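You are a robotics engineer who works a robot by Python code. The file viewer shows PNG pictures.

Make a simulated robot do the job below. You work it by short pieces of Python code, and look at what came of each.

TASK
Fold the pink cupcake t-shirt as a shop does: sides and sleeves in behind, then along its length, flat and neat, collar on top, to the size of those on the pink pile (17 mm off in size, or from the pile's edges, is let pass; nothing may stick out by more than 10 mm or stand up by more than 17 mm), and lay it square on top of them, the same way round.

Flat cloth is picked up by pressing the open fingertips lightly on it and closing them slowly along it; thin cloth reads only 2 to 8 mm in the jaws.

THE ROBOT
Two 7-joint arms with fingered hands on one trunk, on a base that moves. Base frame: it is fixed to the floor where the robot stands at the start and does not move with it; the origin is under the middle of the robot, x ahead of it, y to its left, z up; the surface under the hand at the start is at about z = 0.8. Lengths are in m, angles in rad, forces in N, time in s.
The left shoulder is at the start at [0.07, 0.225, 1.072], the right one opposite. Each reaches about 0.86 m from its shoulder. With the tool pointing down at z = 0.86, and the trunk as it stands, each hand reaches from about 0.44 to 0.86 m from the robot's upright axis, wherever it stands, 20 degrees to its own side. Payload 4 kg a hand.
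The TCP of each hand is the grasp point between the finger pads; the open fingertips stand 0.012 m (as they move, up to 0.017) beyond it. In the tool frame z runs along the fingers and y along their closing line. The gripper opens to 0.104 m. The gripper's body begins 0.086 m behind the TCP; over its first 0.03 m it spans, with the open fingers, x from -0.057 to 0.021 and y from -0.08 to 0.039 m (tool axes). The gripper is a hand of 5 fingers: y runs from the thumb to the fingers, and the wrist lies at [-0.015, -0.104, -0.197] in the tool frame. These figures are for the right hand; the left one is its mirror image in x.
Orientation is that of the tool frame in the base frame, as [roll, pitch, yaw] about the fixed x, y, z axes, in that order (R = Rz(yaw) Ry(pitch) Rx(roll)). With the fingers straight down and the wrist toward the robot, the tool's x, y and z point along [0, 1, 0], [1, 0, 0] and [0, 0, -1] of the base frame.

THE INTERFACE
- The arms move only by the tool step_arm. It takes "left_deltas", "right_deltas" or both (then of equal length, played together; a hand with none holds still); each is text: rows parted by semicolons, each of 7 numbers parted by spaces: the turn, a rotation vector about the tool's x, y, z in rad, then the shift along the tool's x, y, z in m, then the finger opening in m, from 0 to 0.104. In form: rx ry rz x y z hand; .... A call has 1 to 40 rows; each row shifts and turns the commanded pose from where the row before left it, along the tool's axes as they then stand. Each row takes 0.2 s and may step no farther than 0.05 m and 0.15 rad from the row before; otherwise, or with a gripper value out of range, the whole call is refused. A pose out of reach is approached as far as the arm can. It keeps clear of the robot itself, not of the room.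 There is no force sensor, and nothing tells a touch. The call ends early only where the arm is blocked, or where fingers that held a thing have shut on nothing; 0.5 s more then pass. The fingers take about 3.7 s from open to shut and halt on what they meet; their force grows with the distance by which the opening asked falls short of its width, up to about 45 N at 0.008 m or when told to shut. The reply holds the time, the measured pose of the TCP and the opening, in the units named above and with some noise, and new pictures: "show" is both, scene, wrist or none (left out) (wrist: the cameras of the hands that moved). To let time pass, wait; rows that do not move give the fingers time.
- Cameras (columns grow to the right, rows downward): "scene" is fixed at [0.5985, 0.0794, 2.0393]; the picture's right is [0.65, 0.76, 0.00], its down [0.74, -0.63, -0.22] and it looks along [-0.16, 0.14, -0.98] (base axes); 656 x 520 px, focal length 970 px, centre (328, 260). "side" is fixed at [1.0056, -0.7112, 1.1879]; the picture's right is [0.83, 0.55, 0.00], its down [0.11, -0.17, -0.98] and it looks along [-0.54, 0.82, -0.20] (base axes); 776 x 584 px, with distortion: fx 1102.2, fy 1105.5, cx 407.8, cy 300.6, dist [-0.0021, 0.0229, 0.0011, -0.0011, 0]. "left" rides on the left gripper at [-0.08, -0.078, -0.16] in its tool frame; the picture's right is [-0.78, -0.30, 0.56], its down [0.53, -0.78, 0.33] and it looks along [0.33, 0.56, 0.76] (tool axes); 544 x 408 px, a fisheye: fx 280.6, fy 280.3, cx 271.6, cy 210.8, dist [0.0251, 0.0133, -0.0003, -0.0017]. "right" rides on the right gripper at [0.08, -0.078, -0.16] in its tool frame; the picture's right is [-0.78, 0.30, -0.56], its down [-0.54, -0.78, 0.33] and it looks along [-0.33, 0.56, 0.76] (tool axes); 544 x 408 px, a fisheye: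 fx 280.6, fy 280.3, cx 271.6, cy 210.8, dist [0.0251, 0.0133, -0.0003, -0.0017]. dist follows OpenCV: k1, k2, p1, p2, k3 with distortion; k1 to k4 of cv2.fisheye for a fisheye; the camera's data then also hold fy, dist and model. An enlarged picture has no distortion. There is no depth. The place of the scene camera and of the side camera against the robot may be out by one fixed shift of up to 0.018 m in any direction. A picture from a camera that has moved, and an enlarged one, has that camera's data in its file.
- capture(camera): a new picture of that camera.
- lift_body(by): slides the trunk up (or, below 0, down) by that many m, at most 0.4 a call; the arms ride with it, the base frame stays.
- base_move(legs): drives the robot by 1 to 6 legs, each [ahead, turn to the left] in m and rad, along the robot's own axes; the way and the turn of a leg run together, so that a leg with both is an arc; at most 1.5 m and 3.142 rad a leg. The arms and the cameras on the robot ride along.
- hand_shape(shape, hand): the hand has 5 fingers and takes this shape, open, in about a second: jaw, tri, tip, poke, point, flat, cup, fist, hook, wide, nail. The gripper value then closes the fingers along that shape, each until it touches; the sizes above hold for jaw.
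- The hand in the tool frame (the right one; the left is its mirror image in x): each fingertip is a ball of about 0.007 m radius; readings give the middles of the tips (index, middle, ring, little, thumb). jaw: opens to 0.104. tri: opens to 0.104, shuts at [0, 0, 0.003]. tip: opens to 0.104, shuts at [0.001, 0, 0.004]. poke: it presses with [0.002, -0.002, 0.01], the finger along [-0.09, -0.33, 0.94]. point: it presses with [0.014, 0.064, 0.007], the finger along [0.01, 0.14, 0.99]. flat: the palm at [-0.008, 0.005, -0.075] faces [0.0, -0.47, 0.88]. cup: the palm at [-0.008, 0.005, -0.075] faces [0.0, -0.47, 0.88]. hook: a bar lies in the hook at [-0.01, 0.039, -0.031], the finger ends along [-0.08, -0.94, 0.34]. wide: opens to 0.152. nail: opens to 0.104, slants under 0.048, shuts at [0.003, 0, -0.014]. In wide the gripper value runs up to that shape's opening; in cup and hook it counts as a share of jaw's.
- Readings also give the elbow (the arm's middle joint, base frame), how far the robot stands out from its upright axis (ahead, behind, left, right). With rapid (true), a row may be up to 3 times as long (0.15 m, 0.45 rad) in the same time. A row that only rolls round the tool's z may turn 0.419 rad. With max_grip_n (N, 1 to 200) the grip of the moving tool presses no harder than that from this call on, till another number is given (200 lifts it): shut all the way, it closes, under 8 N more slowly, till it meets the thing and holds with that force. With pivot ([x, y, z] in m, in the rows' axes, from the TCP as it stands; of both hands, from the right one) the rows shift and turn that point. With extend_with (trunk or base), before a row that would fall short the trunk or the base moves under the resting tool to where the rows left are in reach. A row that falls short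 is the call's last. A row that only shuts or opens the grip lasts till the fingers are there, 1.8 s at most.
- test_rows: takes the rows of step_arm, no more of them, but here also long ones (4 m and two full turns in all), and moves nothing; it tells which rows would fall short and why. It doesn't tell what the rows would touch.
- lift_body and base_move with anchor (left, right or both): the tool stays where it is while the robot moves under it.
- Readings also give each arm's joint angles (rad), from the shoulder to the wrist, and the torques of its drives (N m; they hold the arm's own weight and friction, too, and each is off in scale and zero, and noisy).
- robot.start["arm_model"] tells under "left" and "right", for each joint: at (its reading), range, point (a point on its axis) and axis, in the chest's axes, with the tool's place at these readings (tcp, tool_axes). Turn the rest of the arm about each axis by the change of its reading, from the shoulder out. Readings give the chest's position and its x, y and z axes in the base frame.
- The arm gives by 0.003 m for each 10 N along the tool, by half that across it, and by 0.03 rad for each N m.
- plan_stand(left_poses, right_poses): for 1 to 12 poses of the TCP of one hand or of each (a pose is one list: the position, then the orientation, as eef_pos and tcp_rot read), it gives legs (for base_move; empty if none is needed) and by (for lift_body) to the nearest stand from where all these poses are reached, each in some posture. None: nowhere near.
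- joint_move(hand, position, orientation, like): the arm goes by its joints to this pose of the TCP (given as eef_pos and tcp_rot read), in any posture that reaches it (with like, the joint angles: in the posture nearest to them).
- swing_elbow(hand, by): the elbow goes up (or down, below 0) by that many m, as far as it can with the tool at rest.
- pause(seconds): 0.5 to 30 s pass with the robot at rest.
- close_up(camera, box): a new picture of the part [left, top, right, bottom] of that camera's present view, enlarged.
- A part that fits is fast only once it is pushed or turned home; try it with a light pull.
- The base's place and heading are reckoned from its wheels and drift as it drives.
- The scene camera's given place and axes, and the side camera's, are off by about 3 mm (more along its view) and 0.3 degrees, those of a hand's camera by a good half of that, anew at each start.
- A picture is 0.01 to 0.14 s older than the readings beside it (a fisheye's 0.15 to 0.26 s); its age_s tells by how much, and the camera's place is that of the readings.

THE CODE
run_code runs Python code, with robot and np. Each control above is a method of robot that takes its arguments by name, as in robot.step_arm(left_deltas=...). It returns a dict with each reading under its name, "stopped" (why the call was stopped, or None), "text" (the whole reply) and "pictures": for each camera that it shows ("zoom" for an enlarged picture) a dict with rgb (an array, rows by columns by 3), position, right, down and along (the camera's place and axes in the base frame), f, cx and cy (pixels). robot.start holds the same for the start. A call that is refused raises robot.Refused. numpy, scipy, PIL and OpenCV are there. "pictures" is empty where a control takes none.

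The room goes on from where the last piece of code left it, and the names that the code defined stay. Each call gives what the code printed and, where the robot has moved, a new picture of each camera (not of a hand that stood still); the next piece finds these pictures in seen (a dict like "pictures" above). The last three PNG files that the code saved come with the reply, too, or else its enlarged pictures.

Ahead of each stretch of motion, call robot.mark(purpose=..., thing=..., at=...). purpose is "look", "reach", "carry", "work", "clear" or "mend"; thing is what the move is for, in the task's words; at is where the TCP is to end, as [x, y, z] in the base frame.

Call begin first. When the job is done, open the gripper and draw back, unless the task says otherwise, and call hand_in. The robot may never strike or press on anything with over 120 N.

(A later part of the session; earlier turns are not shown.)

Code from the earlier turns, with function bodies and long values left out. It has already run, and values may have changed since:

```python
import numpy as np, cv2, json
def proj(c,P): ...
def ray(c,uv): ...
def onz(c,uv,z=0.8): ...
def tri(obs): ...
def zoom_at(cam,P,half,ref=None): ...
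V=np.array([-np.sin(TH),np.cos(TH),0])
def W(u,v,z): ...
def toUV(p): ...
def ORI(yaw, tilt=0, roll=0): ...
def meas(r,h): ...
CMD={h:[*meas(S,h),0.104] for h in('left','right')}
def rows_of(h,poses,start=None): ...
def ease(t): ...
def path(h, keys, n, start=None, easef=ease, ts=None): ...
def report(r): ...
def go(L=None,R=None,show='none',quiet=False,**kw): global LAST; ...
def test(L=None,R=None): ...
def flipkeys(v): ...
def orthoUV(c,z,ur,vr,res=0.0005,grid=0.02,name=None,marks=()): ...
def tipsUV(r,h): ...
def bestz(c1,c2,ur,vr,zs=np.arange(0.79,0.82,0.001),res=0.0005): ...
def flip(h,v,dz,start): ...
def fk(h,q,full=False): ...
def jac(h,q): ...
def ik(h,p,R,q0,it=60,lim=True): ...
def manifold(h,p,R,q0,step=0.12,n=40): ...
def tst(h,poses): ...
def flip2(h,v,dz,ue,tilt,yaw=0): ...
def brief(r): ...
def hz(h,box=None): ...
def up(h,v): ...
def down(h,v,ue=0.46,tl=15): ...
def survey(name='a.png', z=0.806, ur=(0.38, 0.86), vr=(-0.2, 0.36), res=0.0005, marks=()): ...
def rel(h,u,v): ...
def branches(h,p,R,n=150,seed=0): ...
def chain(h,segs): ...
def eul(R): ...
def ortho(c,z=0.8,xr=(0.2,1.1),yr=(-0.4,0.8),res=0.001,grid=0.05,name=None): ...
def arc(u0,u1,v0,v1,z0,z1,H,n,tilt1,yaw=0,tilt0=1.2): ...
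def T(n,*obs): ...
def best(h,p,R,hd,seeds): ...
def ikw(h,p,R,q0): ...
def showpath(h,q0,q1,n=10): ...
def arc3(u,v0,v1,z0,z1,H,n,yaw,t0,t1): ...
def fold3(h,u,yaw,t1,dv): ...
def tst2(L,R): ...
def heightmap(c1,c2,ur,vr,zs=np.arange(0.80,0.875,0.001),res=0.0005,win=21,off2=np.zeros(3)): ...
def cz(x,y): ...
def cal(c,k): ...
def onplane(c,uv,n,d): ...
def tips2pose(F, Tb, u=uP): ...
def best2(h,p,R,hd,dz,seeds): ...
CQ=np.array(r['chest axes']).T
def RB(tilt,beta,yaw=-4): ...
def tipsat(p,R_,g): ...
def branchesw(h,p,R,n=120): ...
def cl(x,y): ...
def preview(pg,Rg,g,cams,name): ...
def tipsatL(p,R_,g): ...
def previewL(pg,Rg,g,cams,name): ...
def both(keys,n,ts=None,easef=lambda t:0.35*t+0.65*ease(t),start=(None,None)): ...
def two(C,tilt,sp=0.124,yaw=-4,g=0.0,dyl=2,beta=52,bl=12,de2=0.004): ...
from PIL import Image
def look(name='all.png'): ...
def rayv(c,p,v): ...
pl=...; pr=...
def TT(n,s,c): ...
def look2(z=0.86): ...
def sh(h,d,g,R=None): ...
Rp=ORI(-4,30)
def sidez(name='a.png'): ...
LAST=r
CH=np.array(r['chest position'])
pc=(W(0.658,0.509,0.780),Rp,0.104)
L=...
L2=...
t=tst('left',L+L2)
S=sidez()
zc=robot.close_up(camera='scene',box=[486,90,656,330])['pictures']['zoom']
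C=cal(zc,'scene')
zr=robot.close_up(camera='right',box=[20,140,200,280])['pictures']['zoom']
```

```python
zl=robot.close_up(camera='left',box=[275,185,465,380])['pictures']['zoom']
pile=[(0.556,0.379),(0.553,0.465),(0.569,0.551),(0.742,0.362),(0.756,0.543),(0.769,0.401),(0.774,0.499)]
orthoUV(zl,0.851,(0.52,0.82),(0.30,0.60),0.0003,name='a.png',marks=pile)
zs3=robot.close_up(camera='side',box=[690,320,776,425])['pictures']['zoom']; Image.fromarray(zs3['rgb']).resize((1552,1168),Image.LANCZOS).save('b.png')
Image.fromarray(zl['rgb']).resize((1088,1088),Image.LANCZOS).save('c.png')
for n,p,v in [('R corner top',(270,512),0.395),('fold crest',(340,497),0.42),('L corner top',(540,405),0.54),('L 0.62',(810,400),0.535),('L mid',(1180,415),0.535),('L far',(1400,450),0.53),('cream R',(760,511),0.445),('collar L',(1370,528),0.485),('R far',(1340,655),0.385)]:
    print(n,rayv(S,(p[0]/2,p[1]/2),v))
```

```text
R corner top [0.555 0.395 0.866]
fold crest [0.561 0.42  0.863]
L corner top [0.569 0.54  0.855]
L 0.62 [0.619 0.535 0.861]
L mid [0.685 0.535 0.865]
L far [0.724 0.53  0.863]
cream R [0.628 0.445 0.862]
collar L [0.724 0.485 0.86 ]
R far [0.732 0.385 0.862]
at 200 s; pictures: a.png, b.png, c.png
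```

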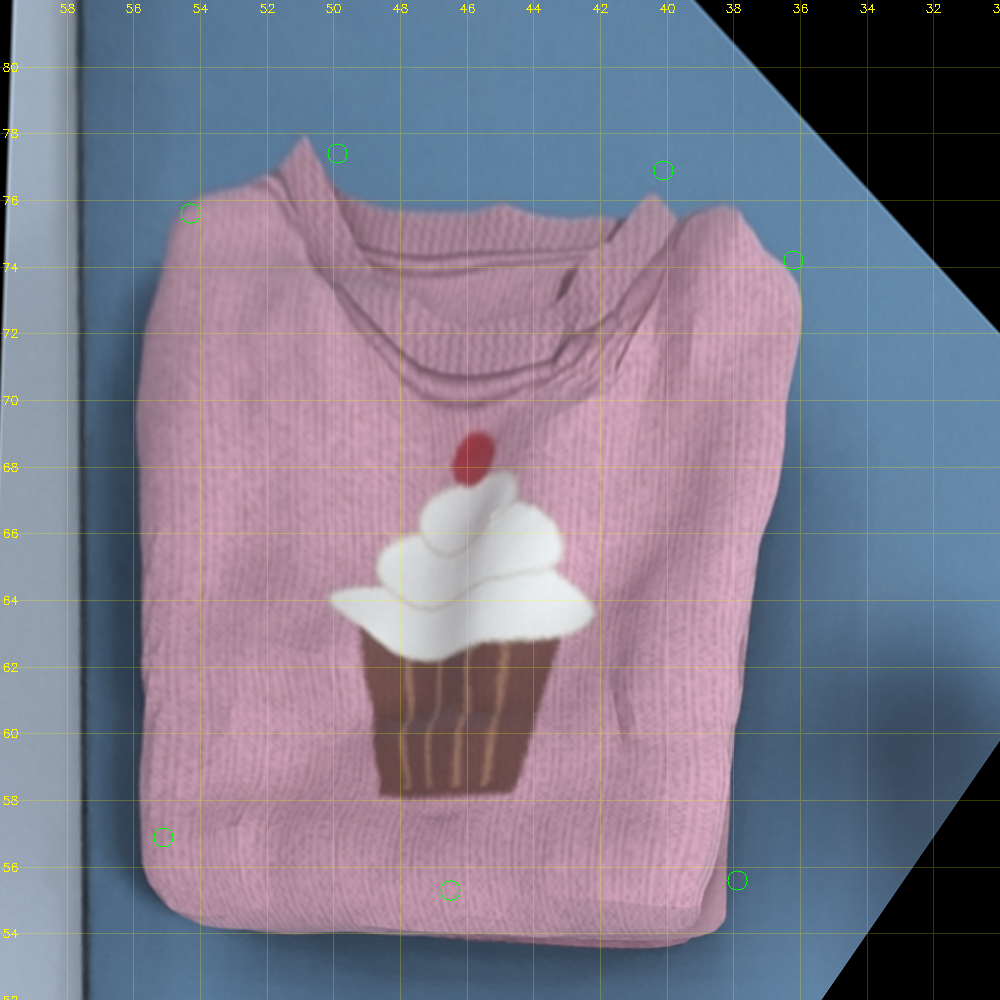

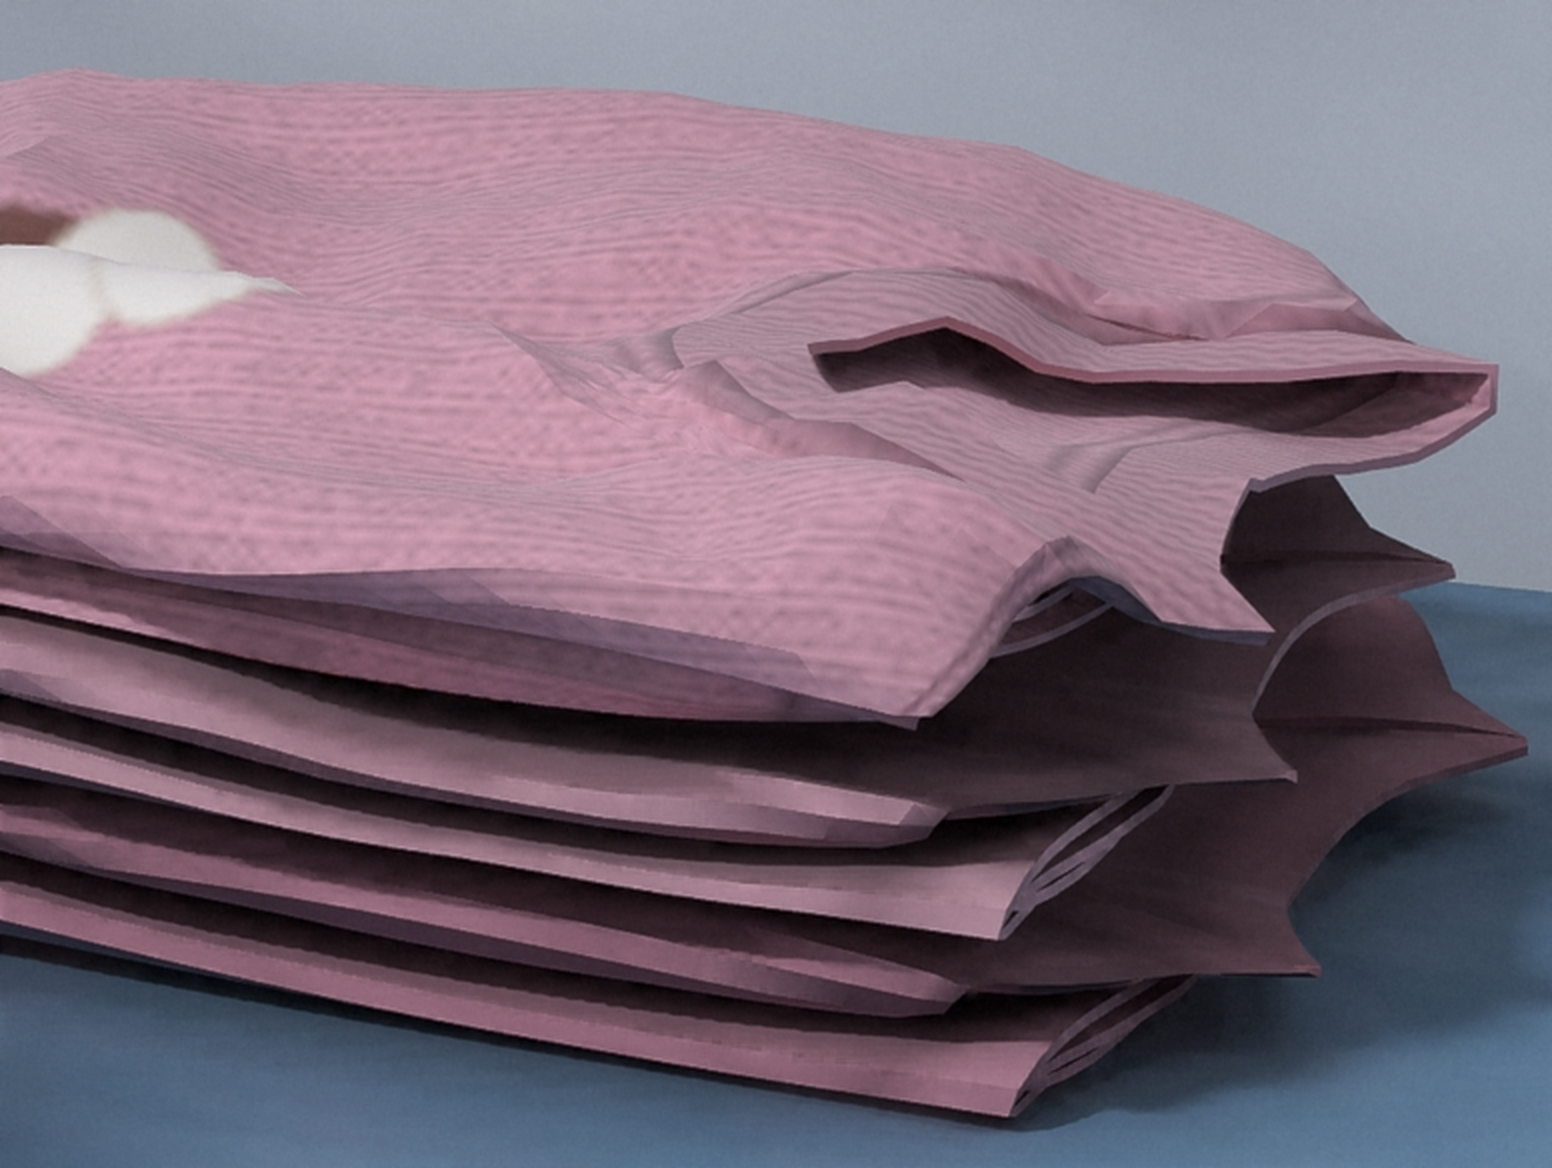

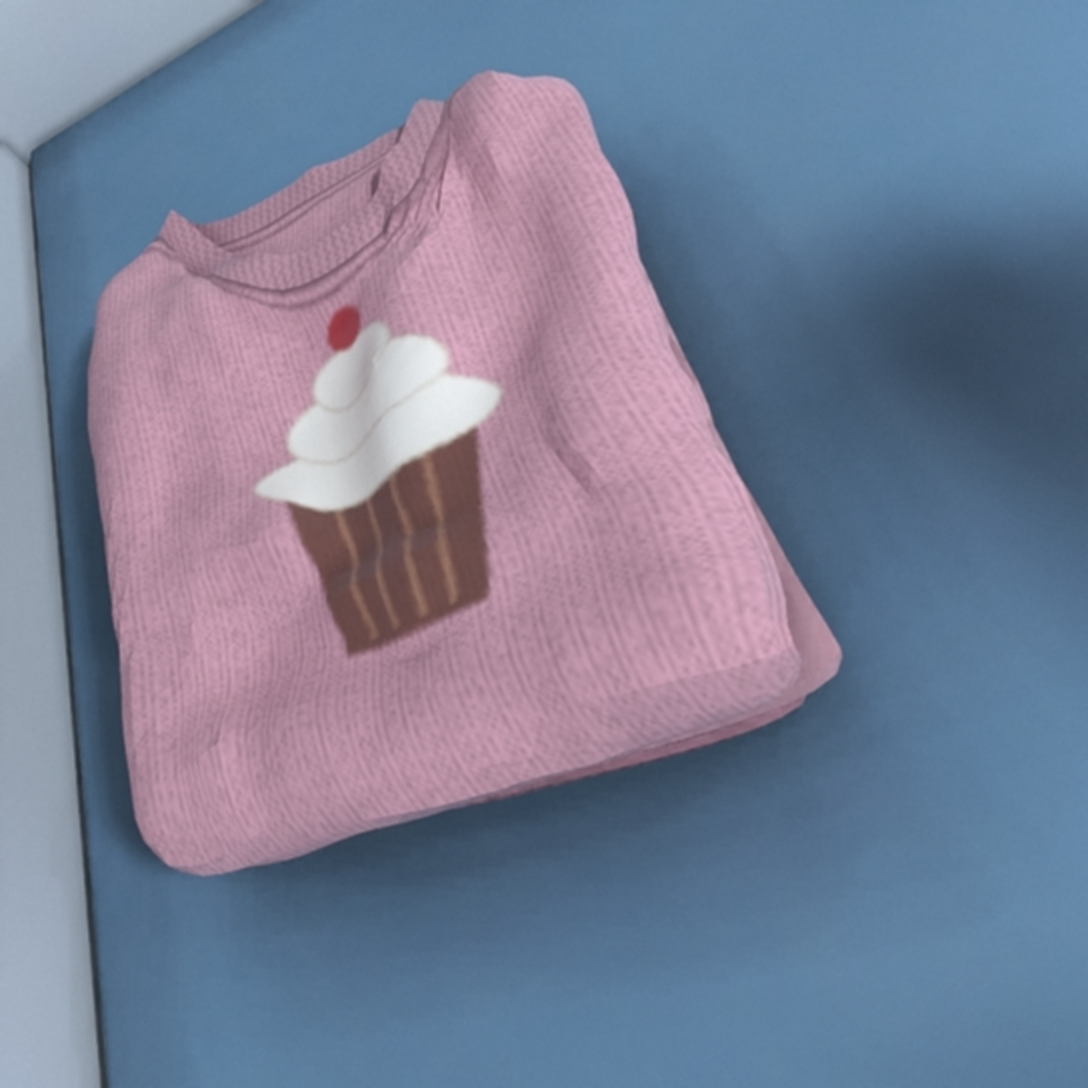

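```python
ims=[]
for z in (0.828,0.810):
    ims.append(np.hstack([orthoUV(c,z,(0.52,0.62),(0.35,0.59),0.0003,grid=0.01) for c in (pl,pr)]))
ims.append(np.hstack([orthoUV(c,0.846,(0.52,0.62),(0.35,0.59),0.0003,grid=0.01) for c in (zl,zr)]))
Image.fromarray(np.vstack(ims)).save('a.png')
print(toUV(pl['position']),toUV(pr['position']),toUV(zl['position']),toUV(zr['position']))
```

```text
[0.44  0.418 0.933] [0.416 0.335 0.955] [0.416 0.376 1.143] [0.326 0.183 1.075]
at 200 s; pictures: a.png
```

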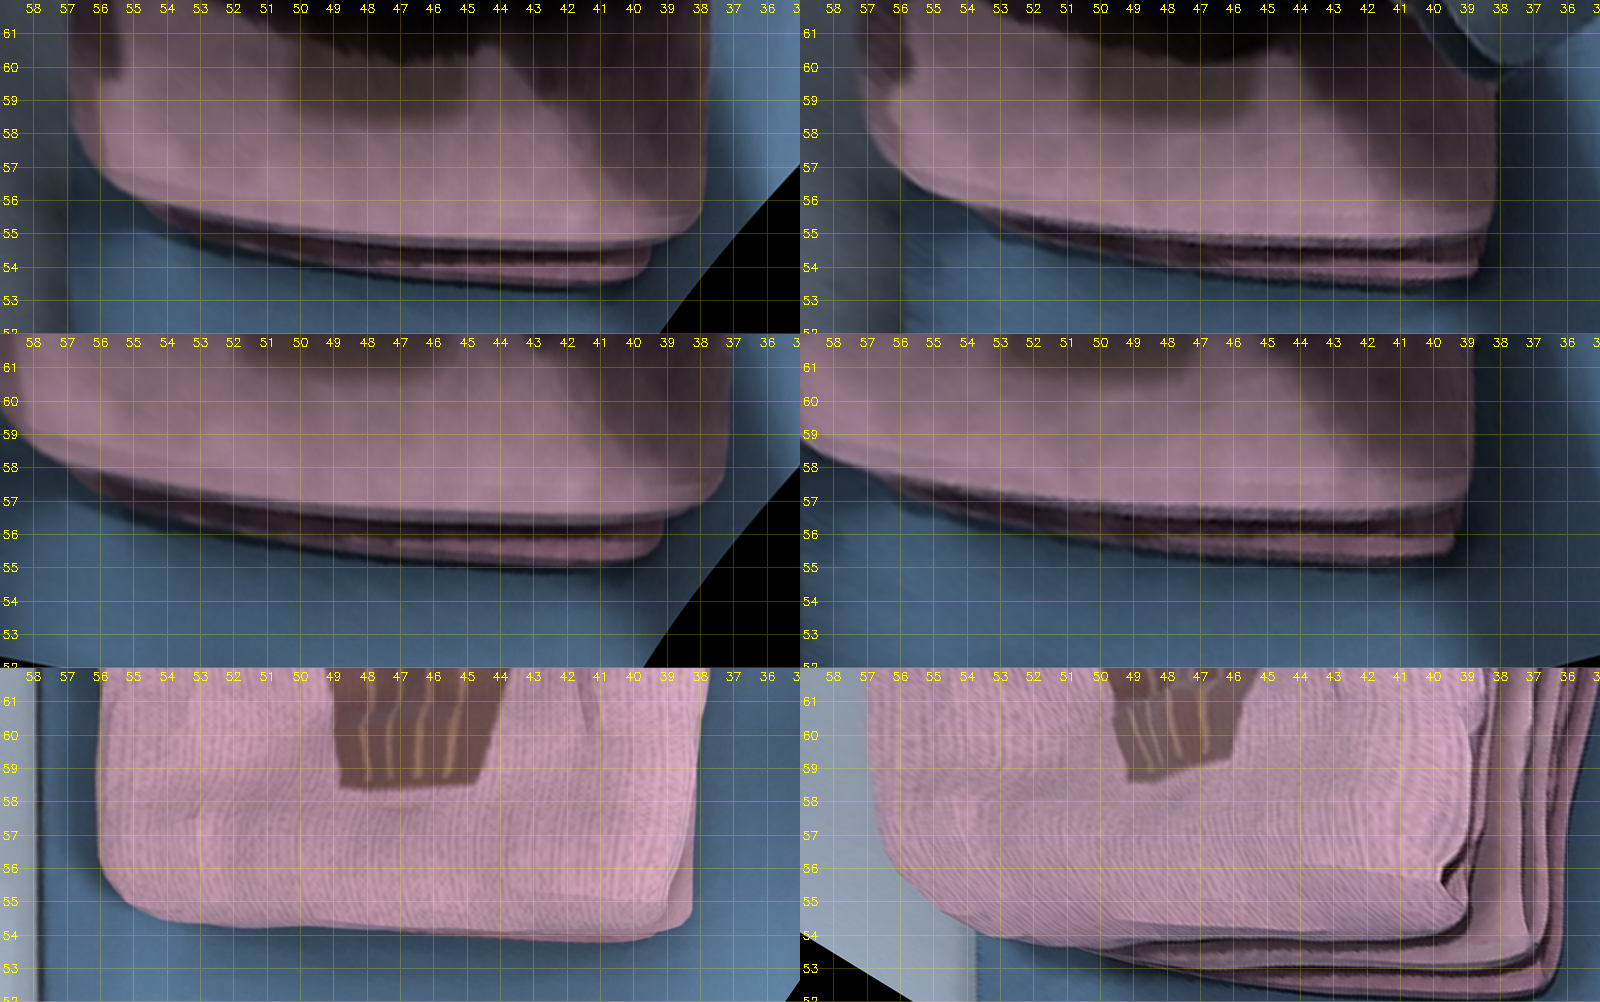

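```python
s0=robot.start['pictures']
a=robot.capture(camera='scene')['pictures']['scene']['rgb']; b=robot.capture(camera='side')['pictures']['side']['rgb']
im=Image.new('RGB',(1432,1168))
im.paste(Image.fromarray(s0['scene']['rgb']),(0,0)); im.paste(Image.fromarray(s0['side']['rgb']),(656,0))
im.paste(Image.fromarray(a),(0,584)); im.paste(Image.fromarray(b),(656,584)); im.save('all.png')
```

```text
at 200 s; pictures: all.png
```

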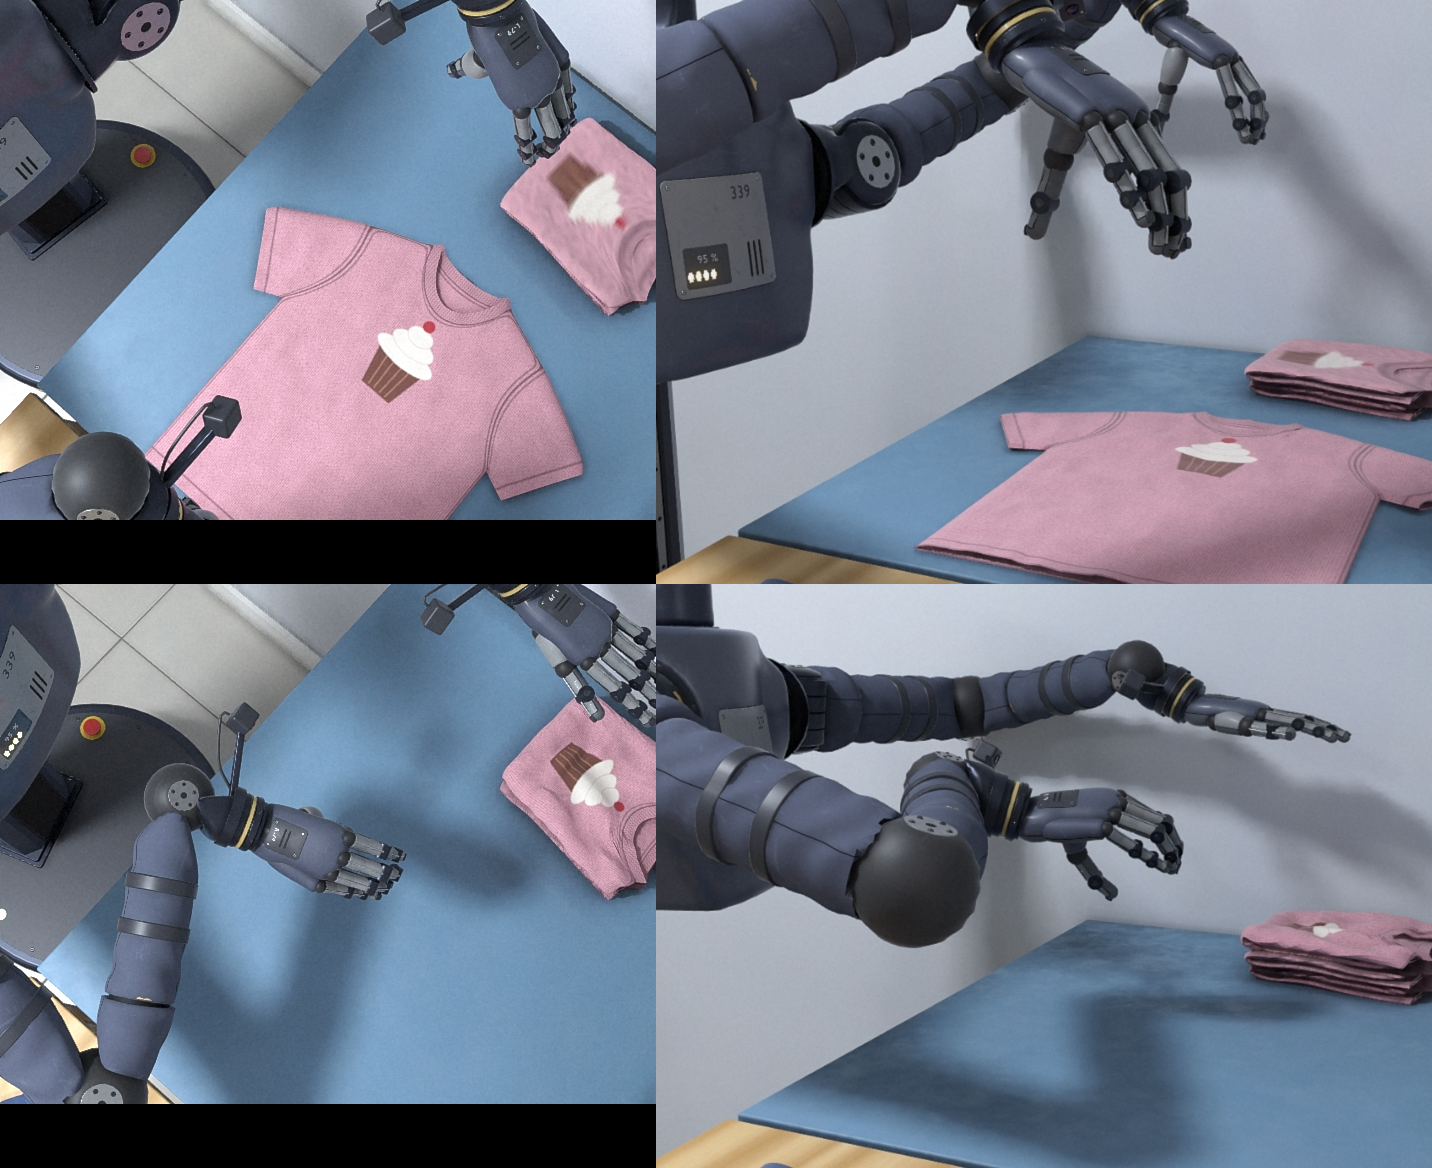

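```python
Rn=ORI(21,30)
ft=np.array(LAST['left_fingertips'])
def tipat(u,v,z): return (W(u,v,z)-Rn@ft[1],Rn,0.104)
pre=tipat(0.533,0.536,0.845)
print('tips',np.round([toUV(pre[0]+Rn@f) for f in ft],3),'cam',toUV(pre[0]+Rn@np.array([-0.08,-0.078,-0.16])),'wrist',toUV(pre[0]+Rn@np.array([0.015,-0.104,-0.197])))
mid=tipat(0.527,0.53,0.90)
L=path('left',[mid,pre],15,ts=[0.72,1.0])
Lp=path('left',[tipat(0.556,0.5345,0.845)],6,start=pre)
t=tst('left',L+Lp); print(t[:400])
print(np.round([toUV(p[0]+p[1]@ft[1]) for p in L],3))
print('elbow bound',[round(float(toUV(p[0]+p[1]@np.array([0.015,-0.104,-0.197]))[1]),3) for p in L])
Sh=CH+CQ@(np.array([0.07,0.225,1.072])-np.array([0,0,robot.start['chest position'][2]])) if False else None
q=np.array(LAST['left_joint angles'])
_,_,pts,_=fk('left',q,True); sh_=CQ@pts[1]+CH; el=CQ@pts[3]+CH; wr=CQ@pts[5]+CH
a_,b_=np.linalg.norm(el-sh_),np.linalg.norm(wr-el); print(toUV(sh_),toUV(el),toUV(wr),a_,b_)
p0,R0,_=CMD['left']; wt=R0.T@(wr-p0)
for p in L[::2]:
    w=p[0]+p[1]@wt; d=np.linalg.norm(w-sh_); n=(w-sh_)/d; x=(a_**2-b_**2+d*d)/(2*d); r_=np.sqrt(a_**2-x*x)
    print(round(float((sh_+n*x)@V+r_*np.sqrt(1-(n@V)**2)),3),end=' ')
```

```text
tips [[0.531 0.511 0.844]
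 [0.533 0.536 0.845]
 [0.517 0.555 0.846]
 [0.484 0.564 0.843]
 [0.499 0.469 0.845]] cam [0.351 0.37  0.875] wrist [0.279 0.444 0.894]
OK
[[0.635 0.474 1.087]
 [0.626 0.478 1.076]
 [0.613 0.483 1.058]
 [0.597 0.49  1.037]
 [0.579 0.497 1.013]
 [0.563 0.505 0.988]
 [0.548 0.513 0.962]
 [0.537 0.52  0.938]
 [0.53  0.526 0.916]
 [0.527 0.53  0.895]
 [0.528 0.532 0.878]
 [0.529 0.534 0.864]
 [0.531 0.535 0.854]
 [0.532 0.536 0.847]
 [0.533 0.536 0.845]]
elbow bound [0.469, 0.468, 0.466, 0.464, 0.461, 0.457, 0.453, 0.448, 0.442, 0.438, 0.44, 0.442, 0.443, 0.443, 0.444]
[-0.005  0.235  1.122] [0.08  0.555 1.111] [0.373 0.469 1.168] 0.3306524479781709 0.31057818230552625
0.556 0.561 0.565 0.566 0.564 0.562 0.559 0.558
at 200 s; pictures: scene, side
```

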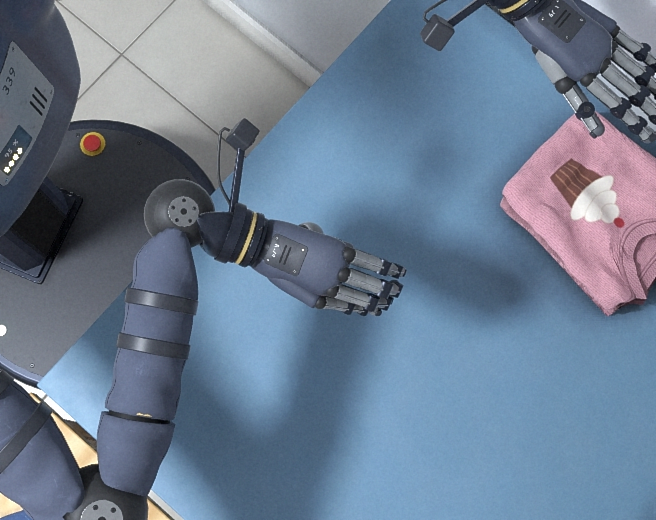

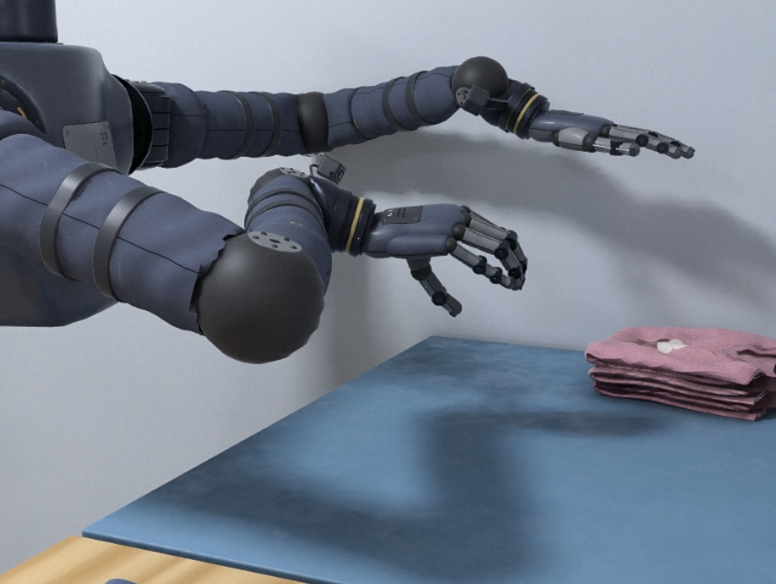

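```python
def ebound(L):
    o=[]
    for p in L:
        w=p[0]+p[1]@wt; d=np.linalg.norm(w-sh_); n=(w-sh_)/d; x=(a_**2-b_**2+d*d)/(2*d); r_=np.sqrt(a_**2-x*x)
        o.append(round(float((sh_+n*x)@V+r_*np.sqrt(1-(n@V)**2)),3))
    return o
Rn=ORI(24,30)
pre=tipat(0.534,0.536,0.845)
k1=(W(0.585,0.49,0.965)-ORI(17,28)@ft[1],ORI(17,28),0.104)
L=path('left',[k1,tipat(0.534,0.528,0.885),pre],16,ts=[0.47,0.80,1.0])
Lp=path('left',[tipat(0.556,0.5345,0.845)],6,start=pre)
t=tst('left',L+Lp); print(t[:400]); eb=ebound(L+Lp); print(eb)
print(np.round([toUV(p[0]+p[1]@ft[1]) for p in L],3).tolist())
print('tips',np.round([toUV(pre[0]+Rn@f) for f in ft],3).tolist())
if t=='OK' and max(eb)<=0.557:
    robot.mark(purpose='reach',thing='pink cupcake t-shirt',at=[float(x) for x in pre[0]])
    go(L,None)
    zc=robot.close_up(camera='scene',box=[486,60,656,300])['pictures']['zoom']; C=cal(zc,'scene')
    orthoUV(C,0.846,(0.48,0.70),(0.35,0.60),0.0003,grid=0.01,name='a.png')
    zq=robot.close_up(camera='left',box=[200,60,400,230])['pictures']['zoom']; Image.fromarray(zq['rgb']).resize((1088,1088),Image.LANCZOS).save('b.png')
    S=sidez('c.png')
```

```text
OK
[0.556, 0.556, 0.557, 0.558, 0.558, 0.559, 0.559, 0.559, 0.56, 0.56, 0.56, 0.559, 0.557, 0.556, 0.555, 0.555, 0.555, 0.554, 0.553, 0.552, 0.551, 0.551]
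[[0.637, 0.473, 1.088], [0.635, 0.473, 1.079], [0.63, 0.473, 1.065], [0.624, 0.475, 1.047], [0.615, 0.477, 1.027], [0.605, 0.481, 1.005], [0.594, 0.486, 0.981], [0.581, 0.492, 0.957], [0.563, 0.502, 0.934], [0.546, 0.515, 0.911], [0.536, 0.525, 0.892], [0.534, 0.53, 0.876], [0.534, 0.533, 0.862], [0.534, 0.535, 0.853], [0.534, 0.536, 0.847], [0.534, 0.536, 0.845]]
tips [[0.533, 0.511, 0.844], [0.534, 0.536, 0.845], [0.517, 0.554, 0.846], [0.484, 0.562, 0.843], [0.503, 0.467, 0.845]]
at 200 s; pictures: scene, side
```

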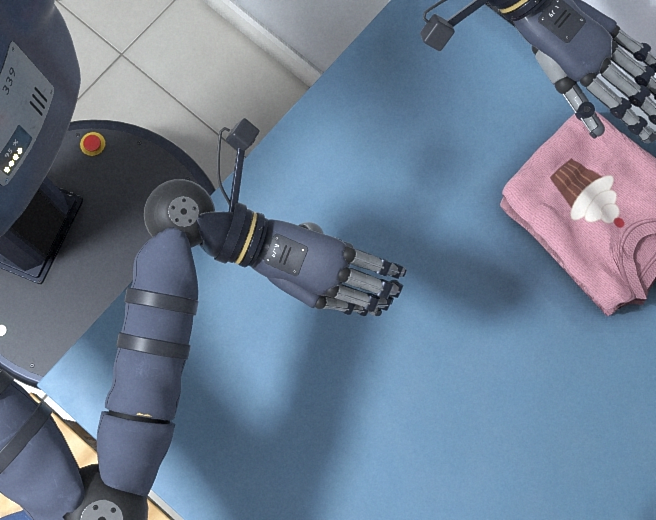

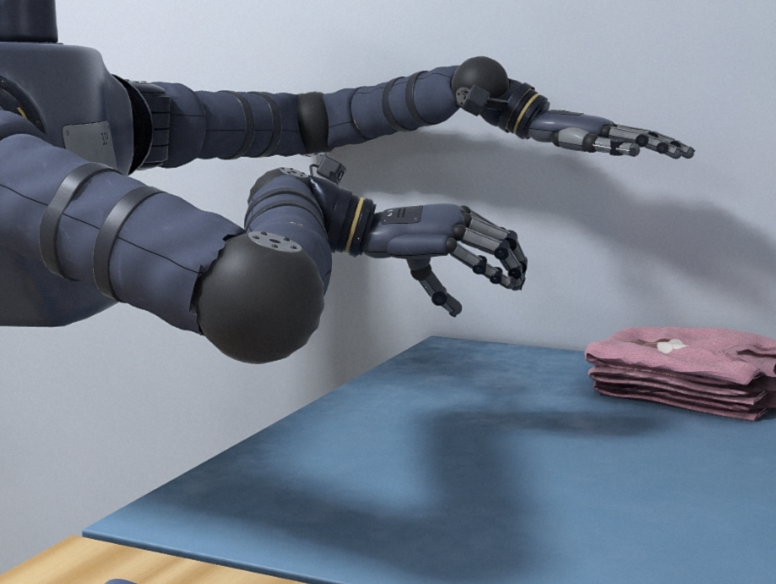

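```python
k1=(W(0.598,0.487,0.965)-ORI(19,28)@ft[1],ORI(19,28),0.104)
k2=(W(0.536,0.520,0.885)-Rn@ft[1],Rn,0.104)
L=path('left',[k1,k2,pre],16,ts=[0.45,0.80,1.0])
t=tst('left',L+Lp); print(t[:400]); eb=ebound(L+Lp); print(eb)
if t=='OK' and max(eb)<=0.557:
    robot.mark(purpose='reach',thing='pink cupcake t-shirt',at=[float(x) for x in pre[0]])
    go(L,None)
    zc=robot.close_up(camera='scene',box=[486,60,656,300])['pictures']['zoom']; C=cal(zc,'scene')
    orthoUV(C,0.846,(0.48,0.70),(0.35,0.60),0.0003,grid=0.01,name='a.png')
    zq=robot.close_up(camera='left',box=[200,60,400,230])['pictures']['zoom']; Image.fromarray(zq['rgb']).resize((1088,1088),Image.LANCZOS).save('b.png')
    zs=robot.close_up(camera='side',box=[520,280,700,420])['pictures']['zoom']; Image.fromarray(zs['rgb']).resize((1552,1168),Image.LANCZOS).save('c.png')
```

```text
OK
[0.556, 0.556, 0.556, 0.556, 0.556, 0.555, 0.555, 0.554, 0.556, 0.558, 0.559, 0.558, 0.557, 0.556, 0.555, 0.555, 0.555, 0.554, 0.553, 0.552, 0.551, 0.551]
at 200 s; pictures: scene, side
```

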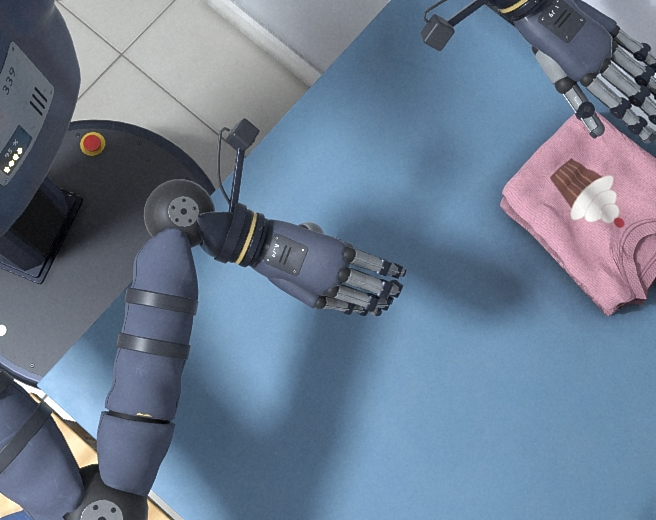

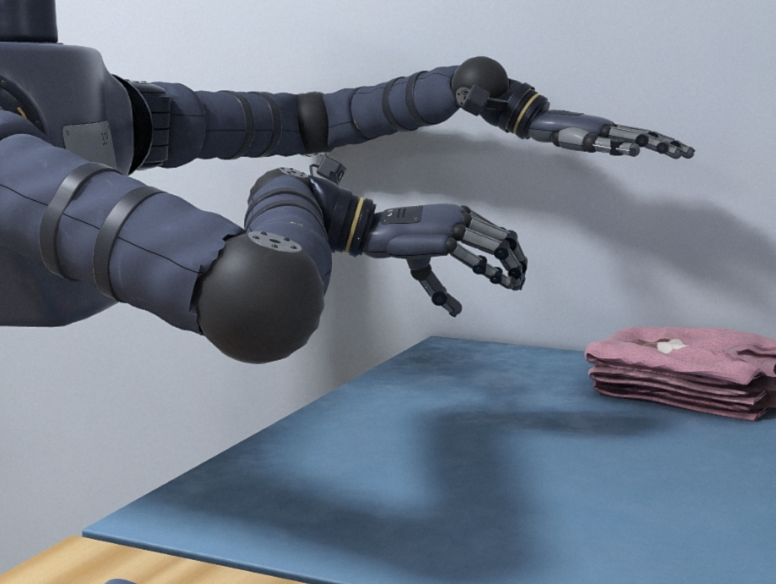

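```python
robot.mark(purpose='reach',thing='pink cupcake t-shirt',at=[float(x) for x in pre[0]])
go(L,None)
def look3():
    zc=robot.close_up(camera='scene',box=[486,60,656,300])['pictures']['zoom']; C=cal(zc,'scene')
    orthoUV(C,0.846,(0.48,0.70),(0.35,0.60),0.0003,grid=0.01,name='a.png')
    zq=robot.close_up(camera='left',box=[200,60,400,230])['pictures']['zoom']; Image.fromarray(zq['rgb']).resize((1088,1088),Image.LANCZOS).save('b.png')
    zs=robot.close_up(camera='side',box=[540,280,776,430])['pictures']['zoom']; Image.fromarray(zs['rgb']).resize((1552,1168),Image.LANCZOS).save('c.png')
look3(); print(tipsUV(LAST,'left').round(3))
```

```text
t 203.1 stopped None
left uvz [0.462 0.493 0.774] err mm [-1.3 -0.8 -0.7] rot err [ 0.005 -0.003  0.002] open 0.096 elbow [0.018 0.545 1.008]
   q [0.78, 1.105, -1.328, 1.855, -0.236, -0.82, 1.677] tau [11.85, 6.65, 7.61, 3.48, -0.85, -0.02, 0.04]
   tips [[-0.0121, 0.0962, -0.0246], [0.0101, 0.1059, -0.0197], [0.0338, 0.0992, -0.0242], [-0.0401, 0.0574, -0.0475]] low z [0.836 0.837 0.837 0.835 0.837]
right uvz [0.485 0.19  0.964] err mm [ 0.1 -0.1  0.4] rot err [-0.002  0.005 -0.001] open 0.0648 elbow [ 0.453 -0.196  1.023]
   q [1.244, 0.379, -1.513, 2.189, 0.0, -1.702, 1.871] tau [16.35, 0.48, 4.99, 2.92, -1.11, 0.3, -0.1]
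   tips [[0.0053, 0.04, 0.0049], [-0.0113, 0.0396, 0.004], [-0.0278, 0.04, 0.0003], [0.0004, -0.04, 0.0032]] low z [0.977 0.971 0.968 0.973 0.934]
[[0.532 0.511 0.843]
 [0.533 0.535 0.844]
 [0.516 0.554 0.844]
 [0.483 0.561 0.842]
 [0.502 0.467 0.844]]
at 203 s; pictures: scene, left, side, a.png, b.png, c.png
```

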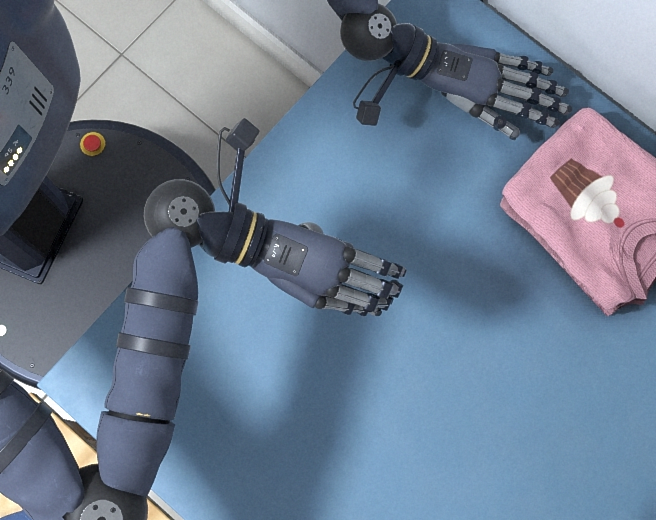

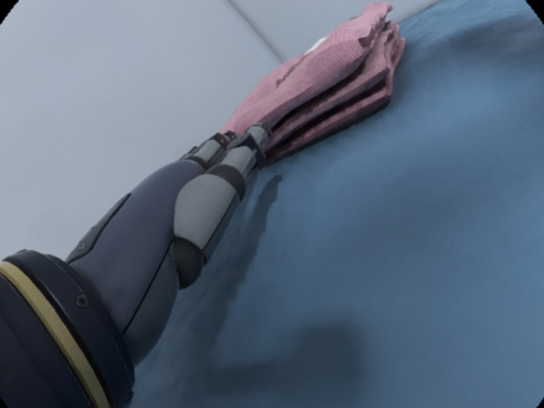

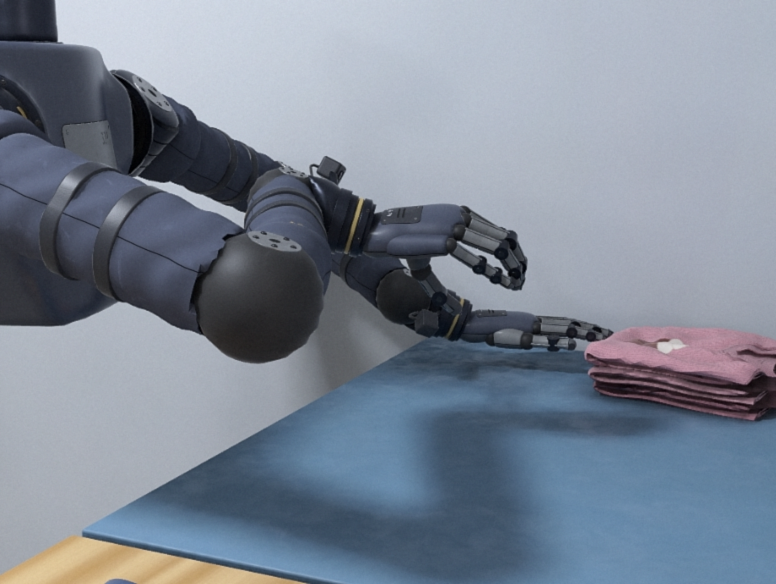

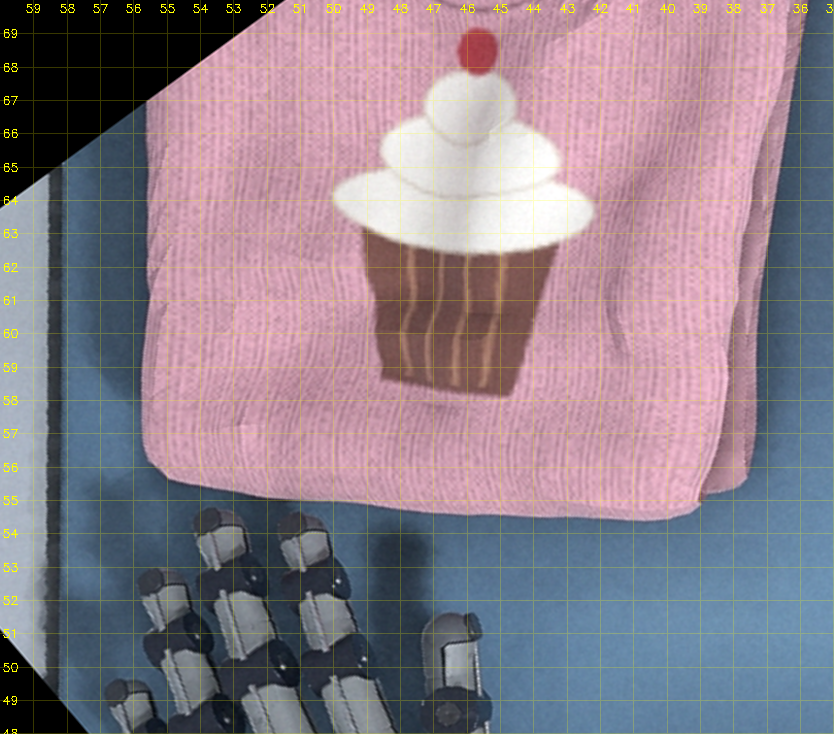

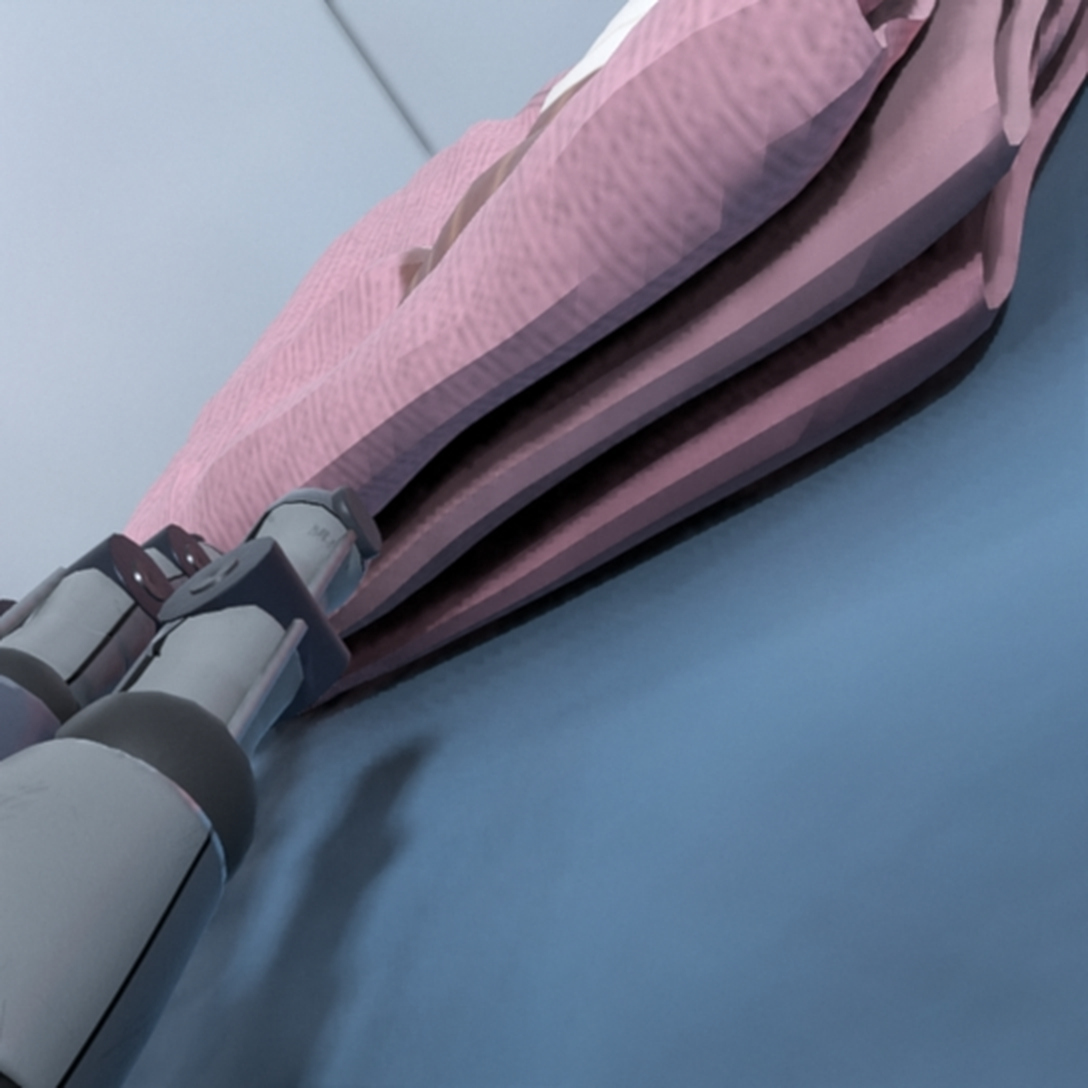

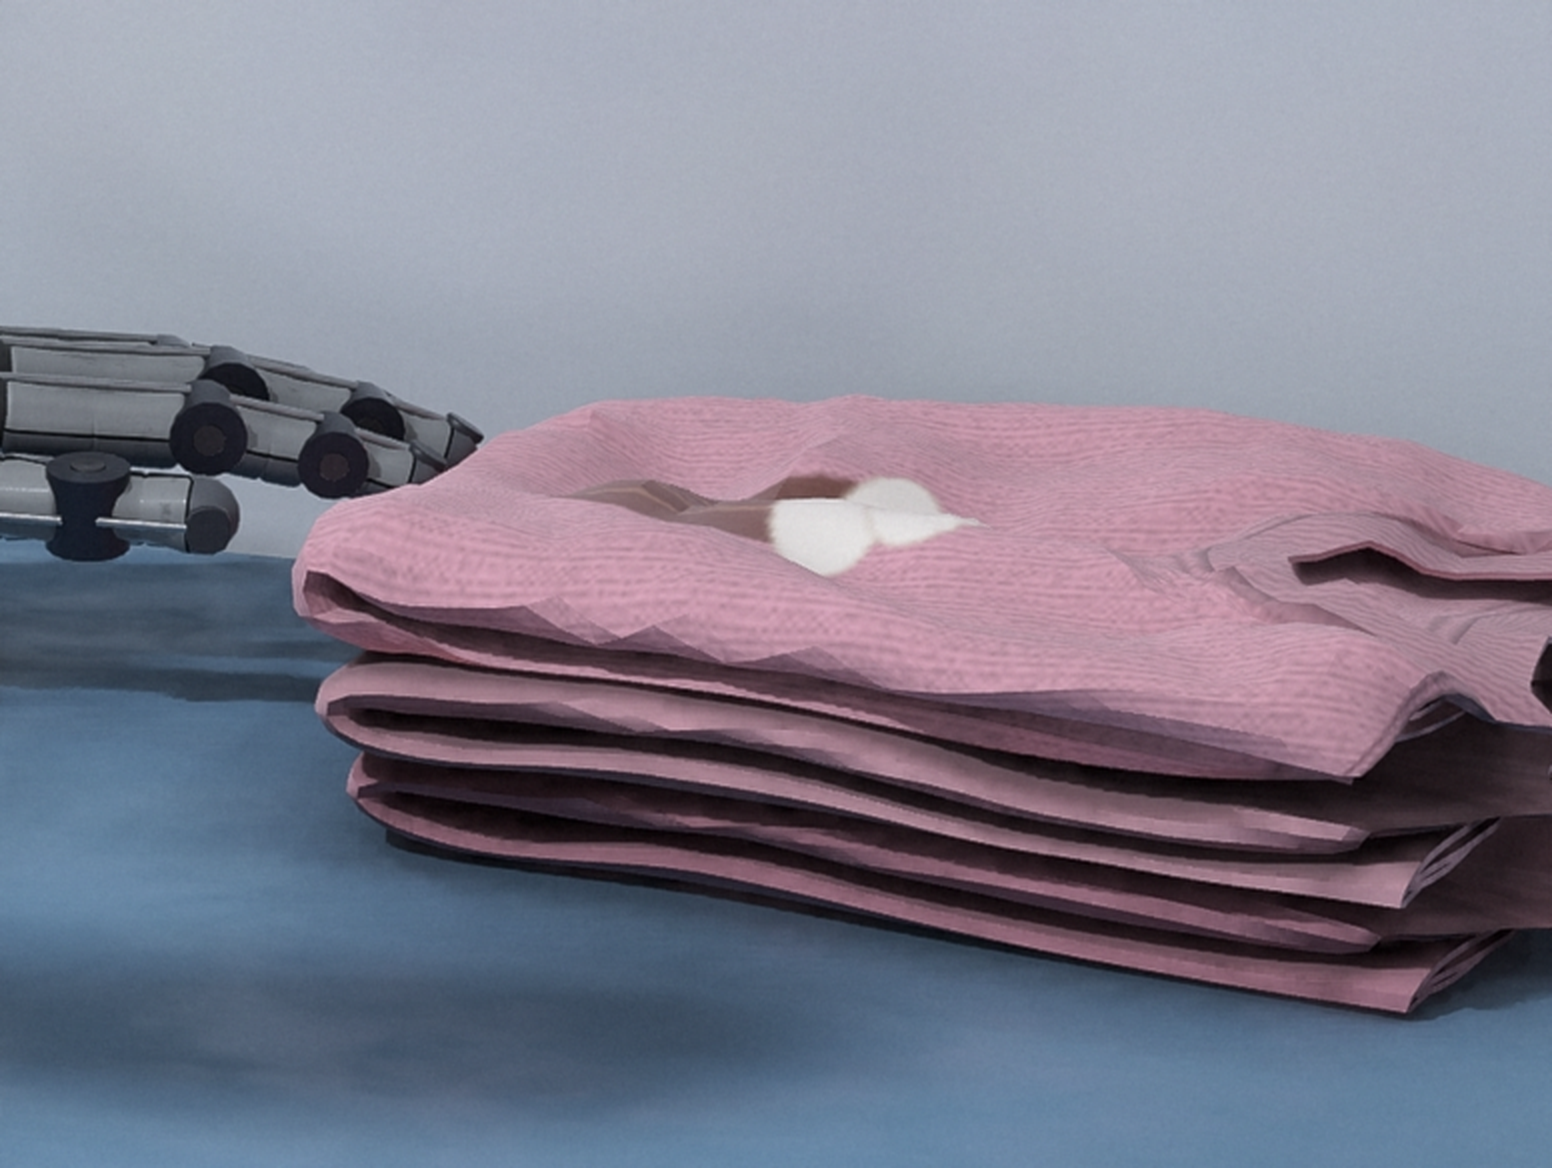

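```python
pe=tipat(0.548,0.535,0.8445)
Lp=path('left',[pe],6)
robot.mark(purpose='work',thing='pink cupcake t-shirt',at=[float(x) for x in pe[0]])
go(Lp,None); look3()
```

```text
t 204.6 stopped None
left uvz [0.476 0.492 0.774] err mm [-0.9 -0.7 -0.1] rot err [ 0.005 -0.003  0.002] open 0.096 elbow [0.03  0.542 1.003]
   q [0.798, 1.068, -1.323, 1.815, -0.213, -0.815, 1.651] tau [12.79, 6.14, 7.74, 3.29, -0.7, 0.02, 0.01]
   tips [[-0.0121, 0.0962, -0.0246], [0.0101, 0.1059, -0.0197], [0.0338, 0.0992, -0.0242], [-0.0401, 0.0574, -0.0475]] low z [0.837 0.837 0.838 0.835 0.837]
right uvz [0.485 0.19  0.964] err mm [ 0.1 -0.1  0.4] rot err [-0.002  0.005 -0.001] open 0.0648 elbow [ 0.453 -0.196  1.023]
   q [1.244, 0.379, -1.513, 2.189, 0.0, -1.702, 1.871] tau [16.78, 0.69, 5.13, 2.68, -1.08, 0.28, -0.13]
   tips [[0.0053, 0.04, 0.0049], [-0.0113, 0.0396, 0.004], [-0.0278, 0.04, 0.0003], [0.0004, -0.04, 0.0032]] low z [0.977 0.971 0.968 0.973 0.934]
at 205 s; pictures: scene, left, side, a.png, b.png, c.png
```

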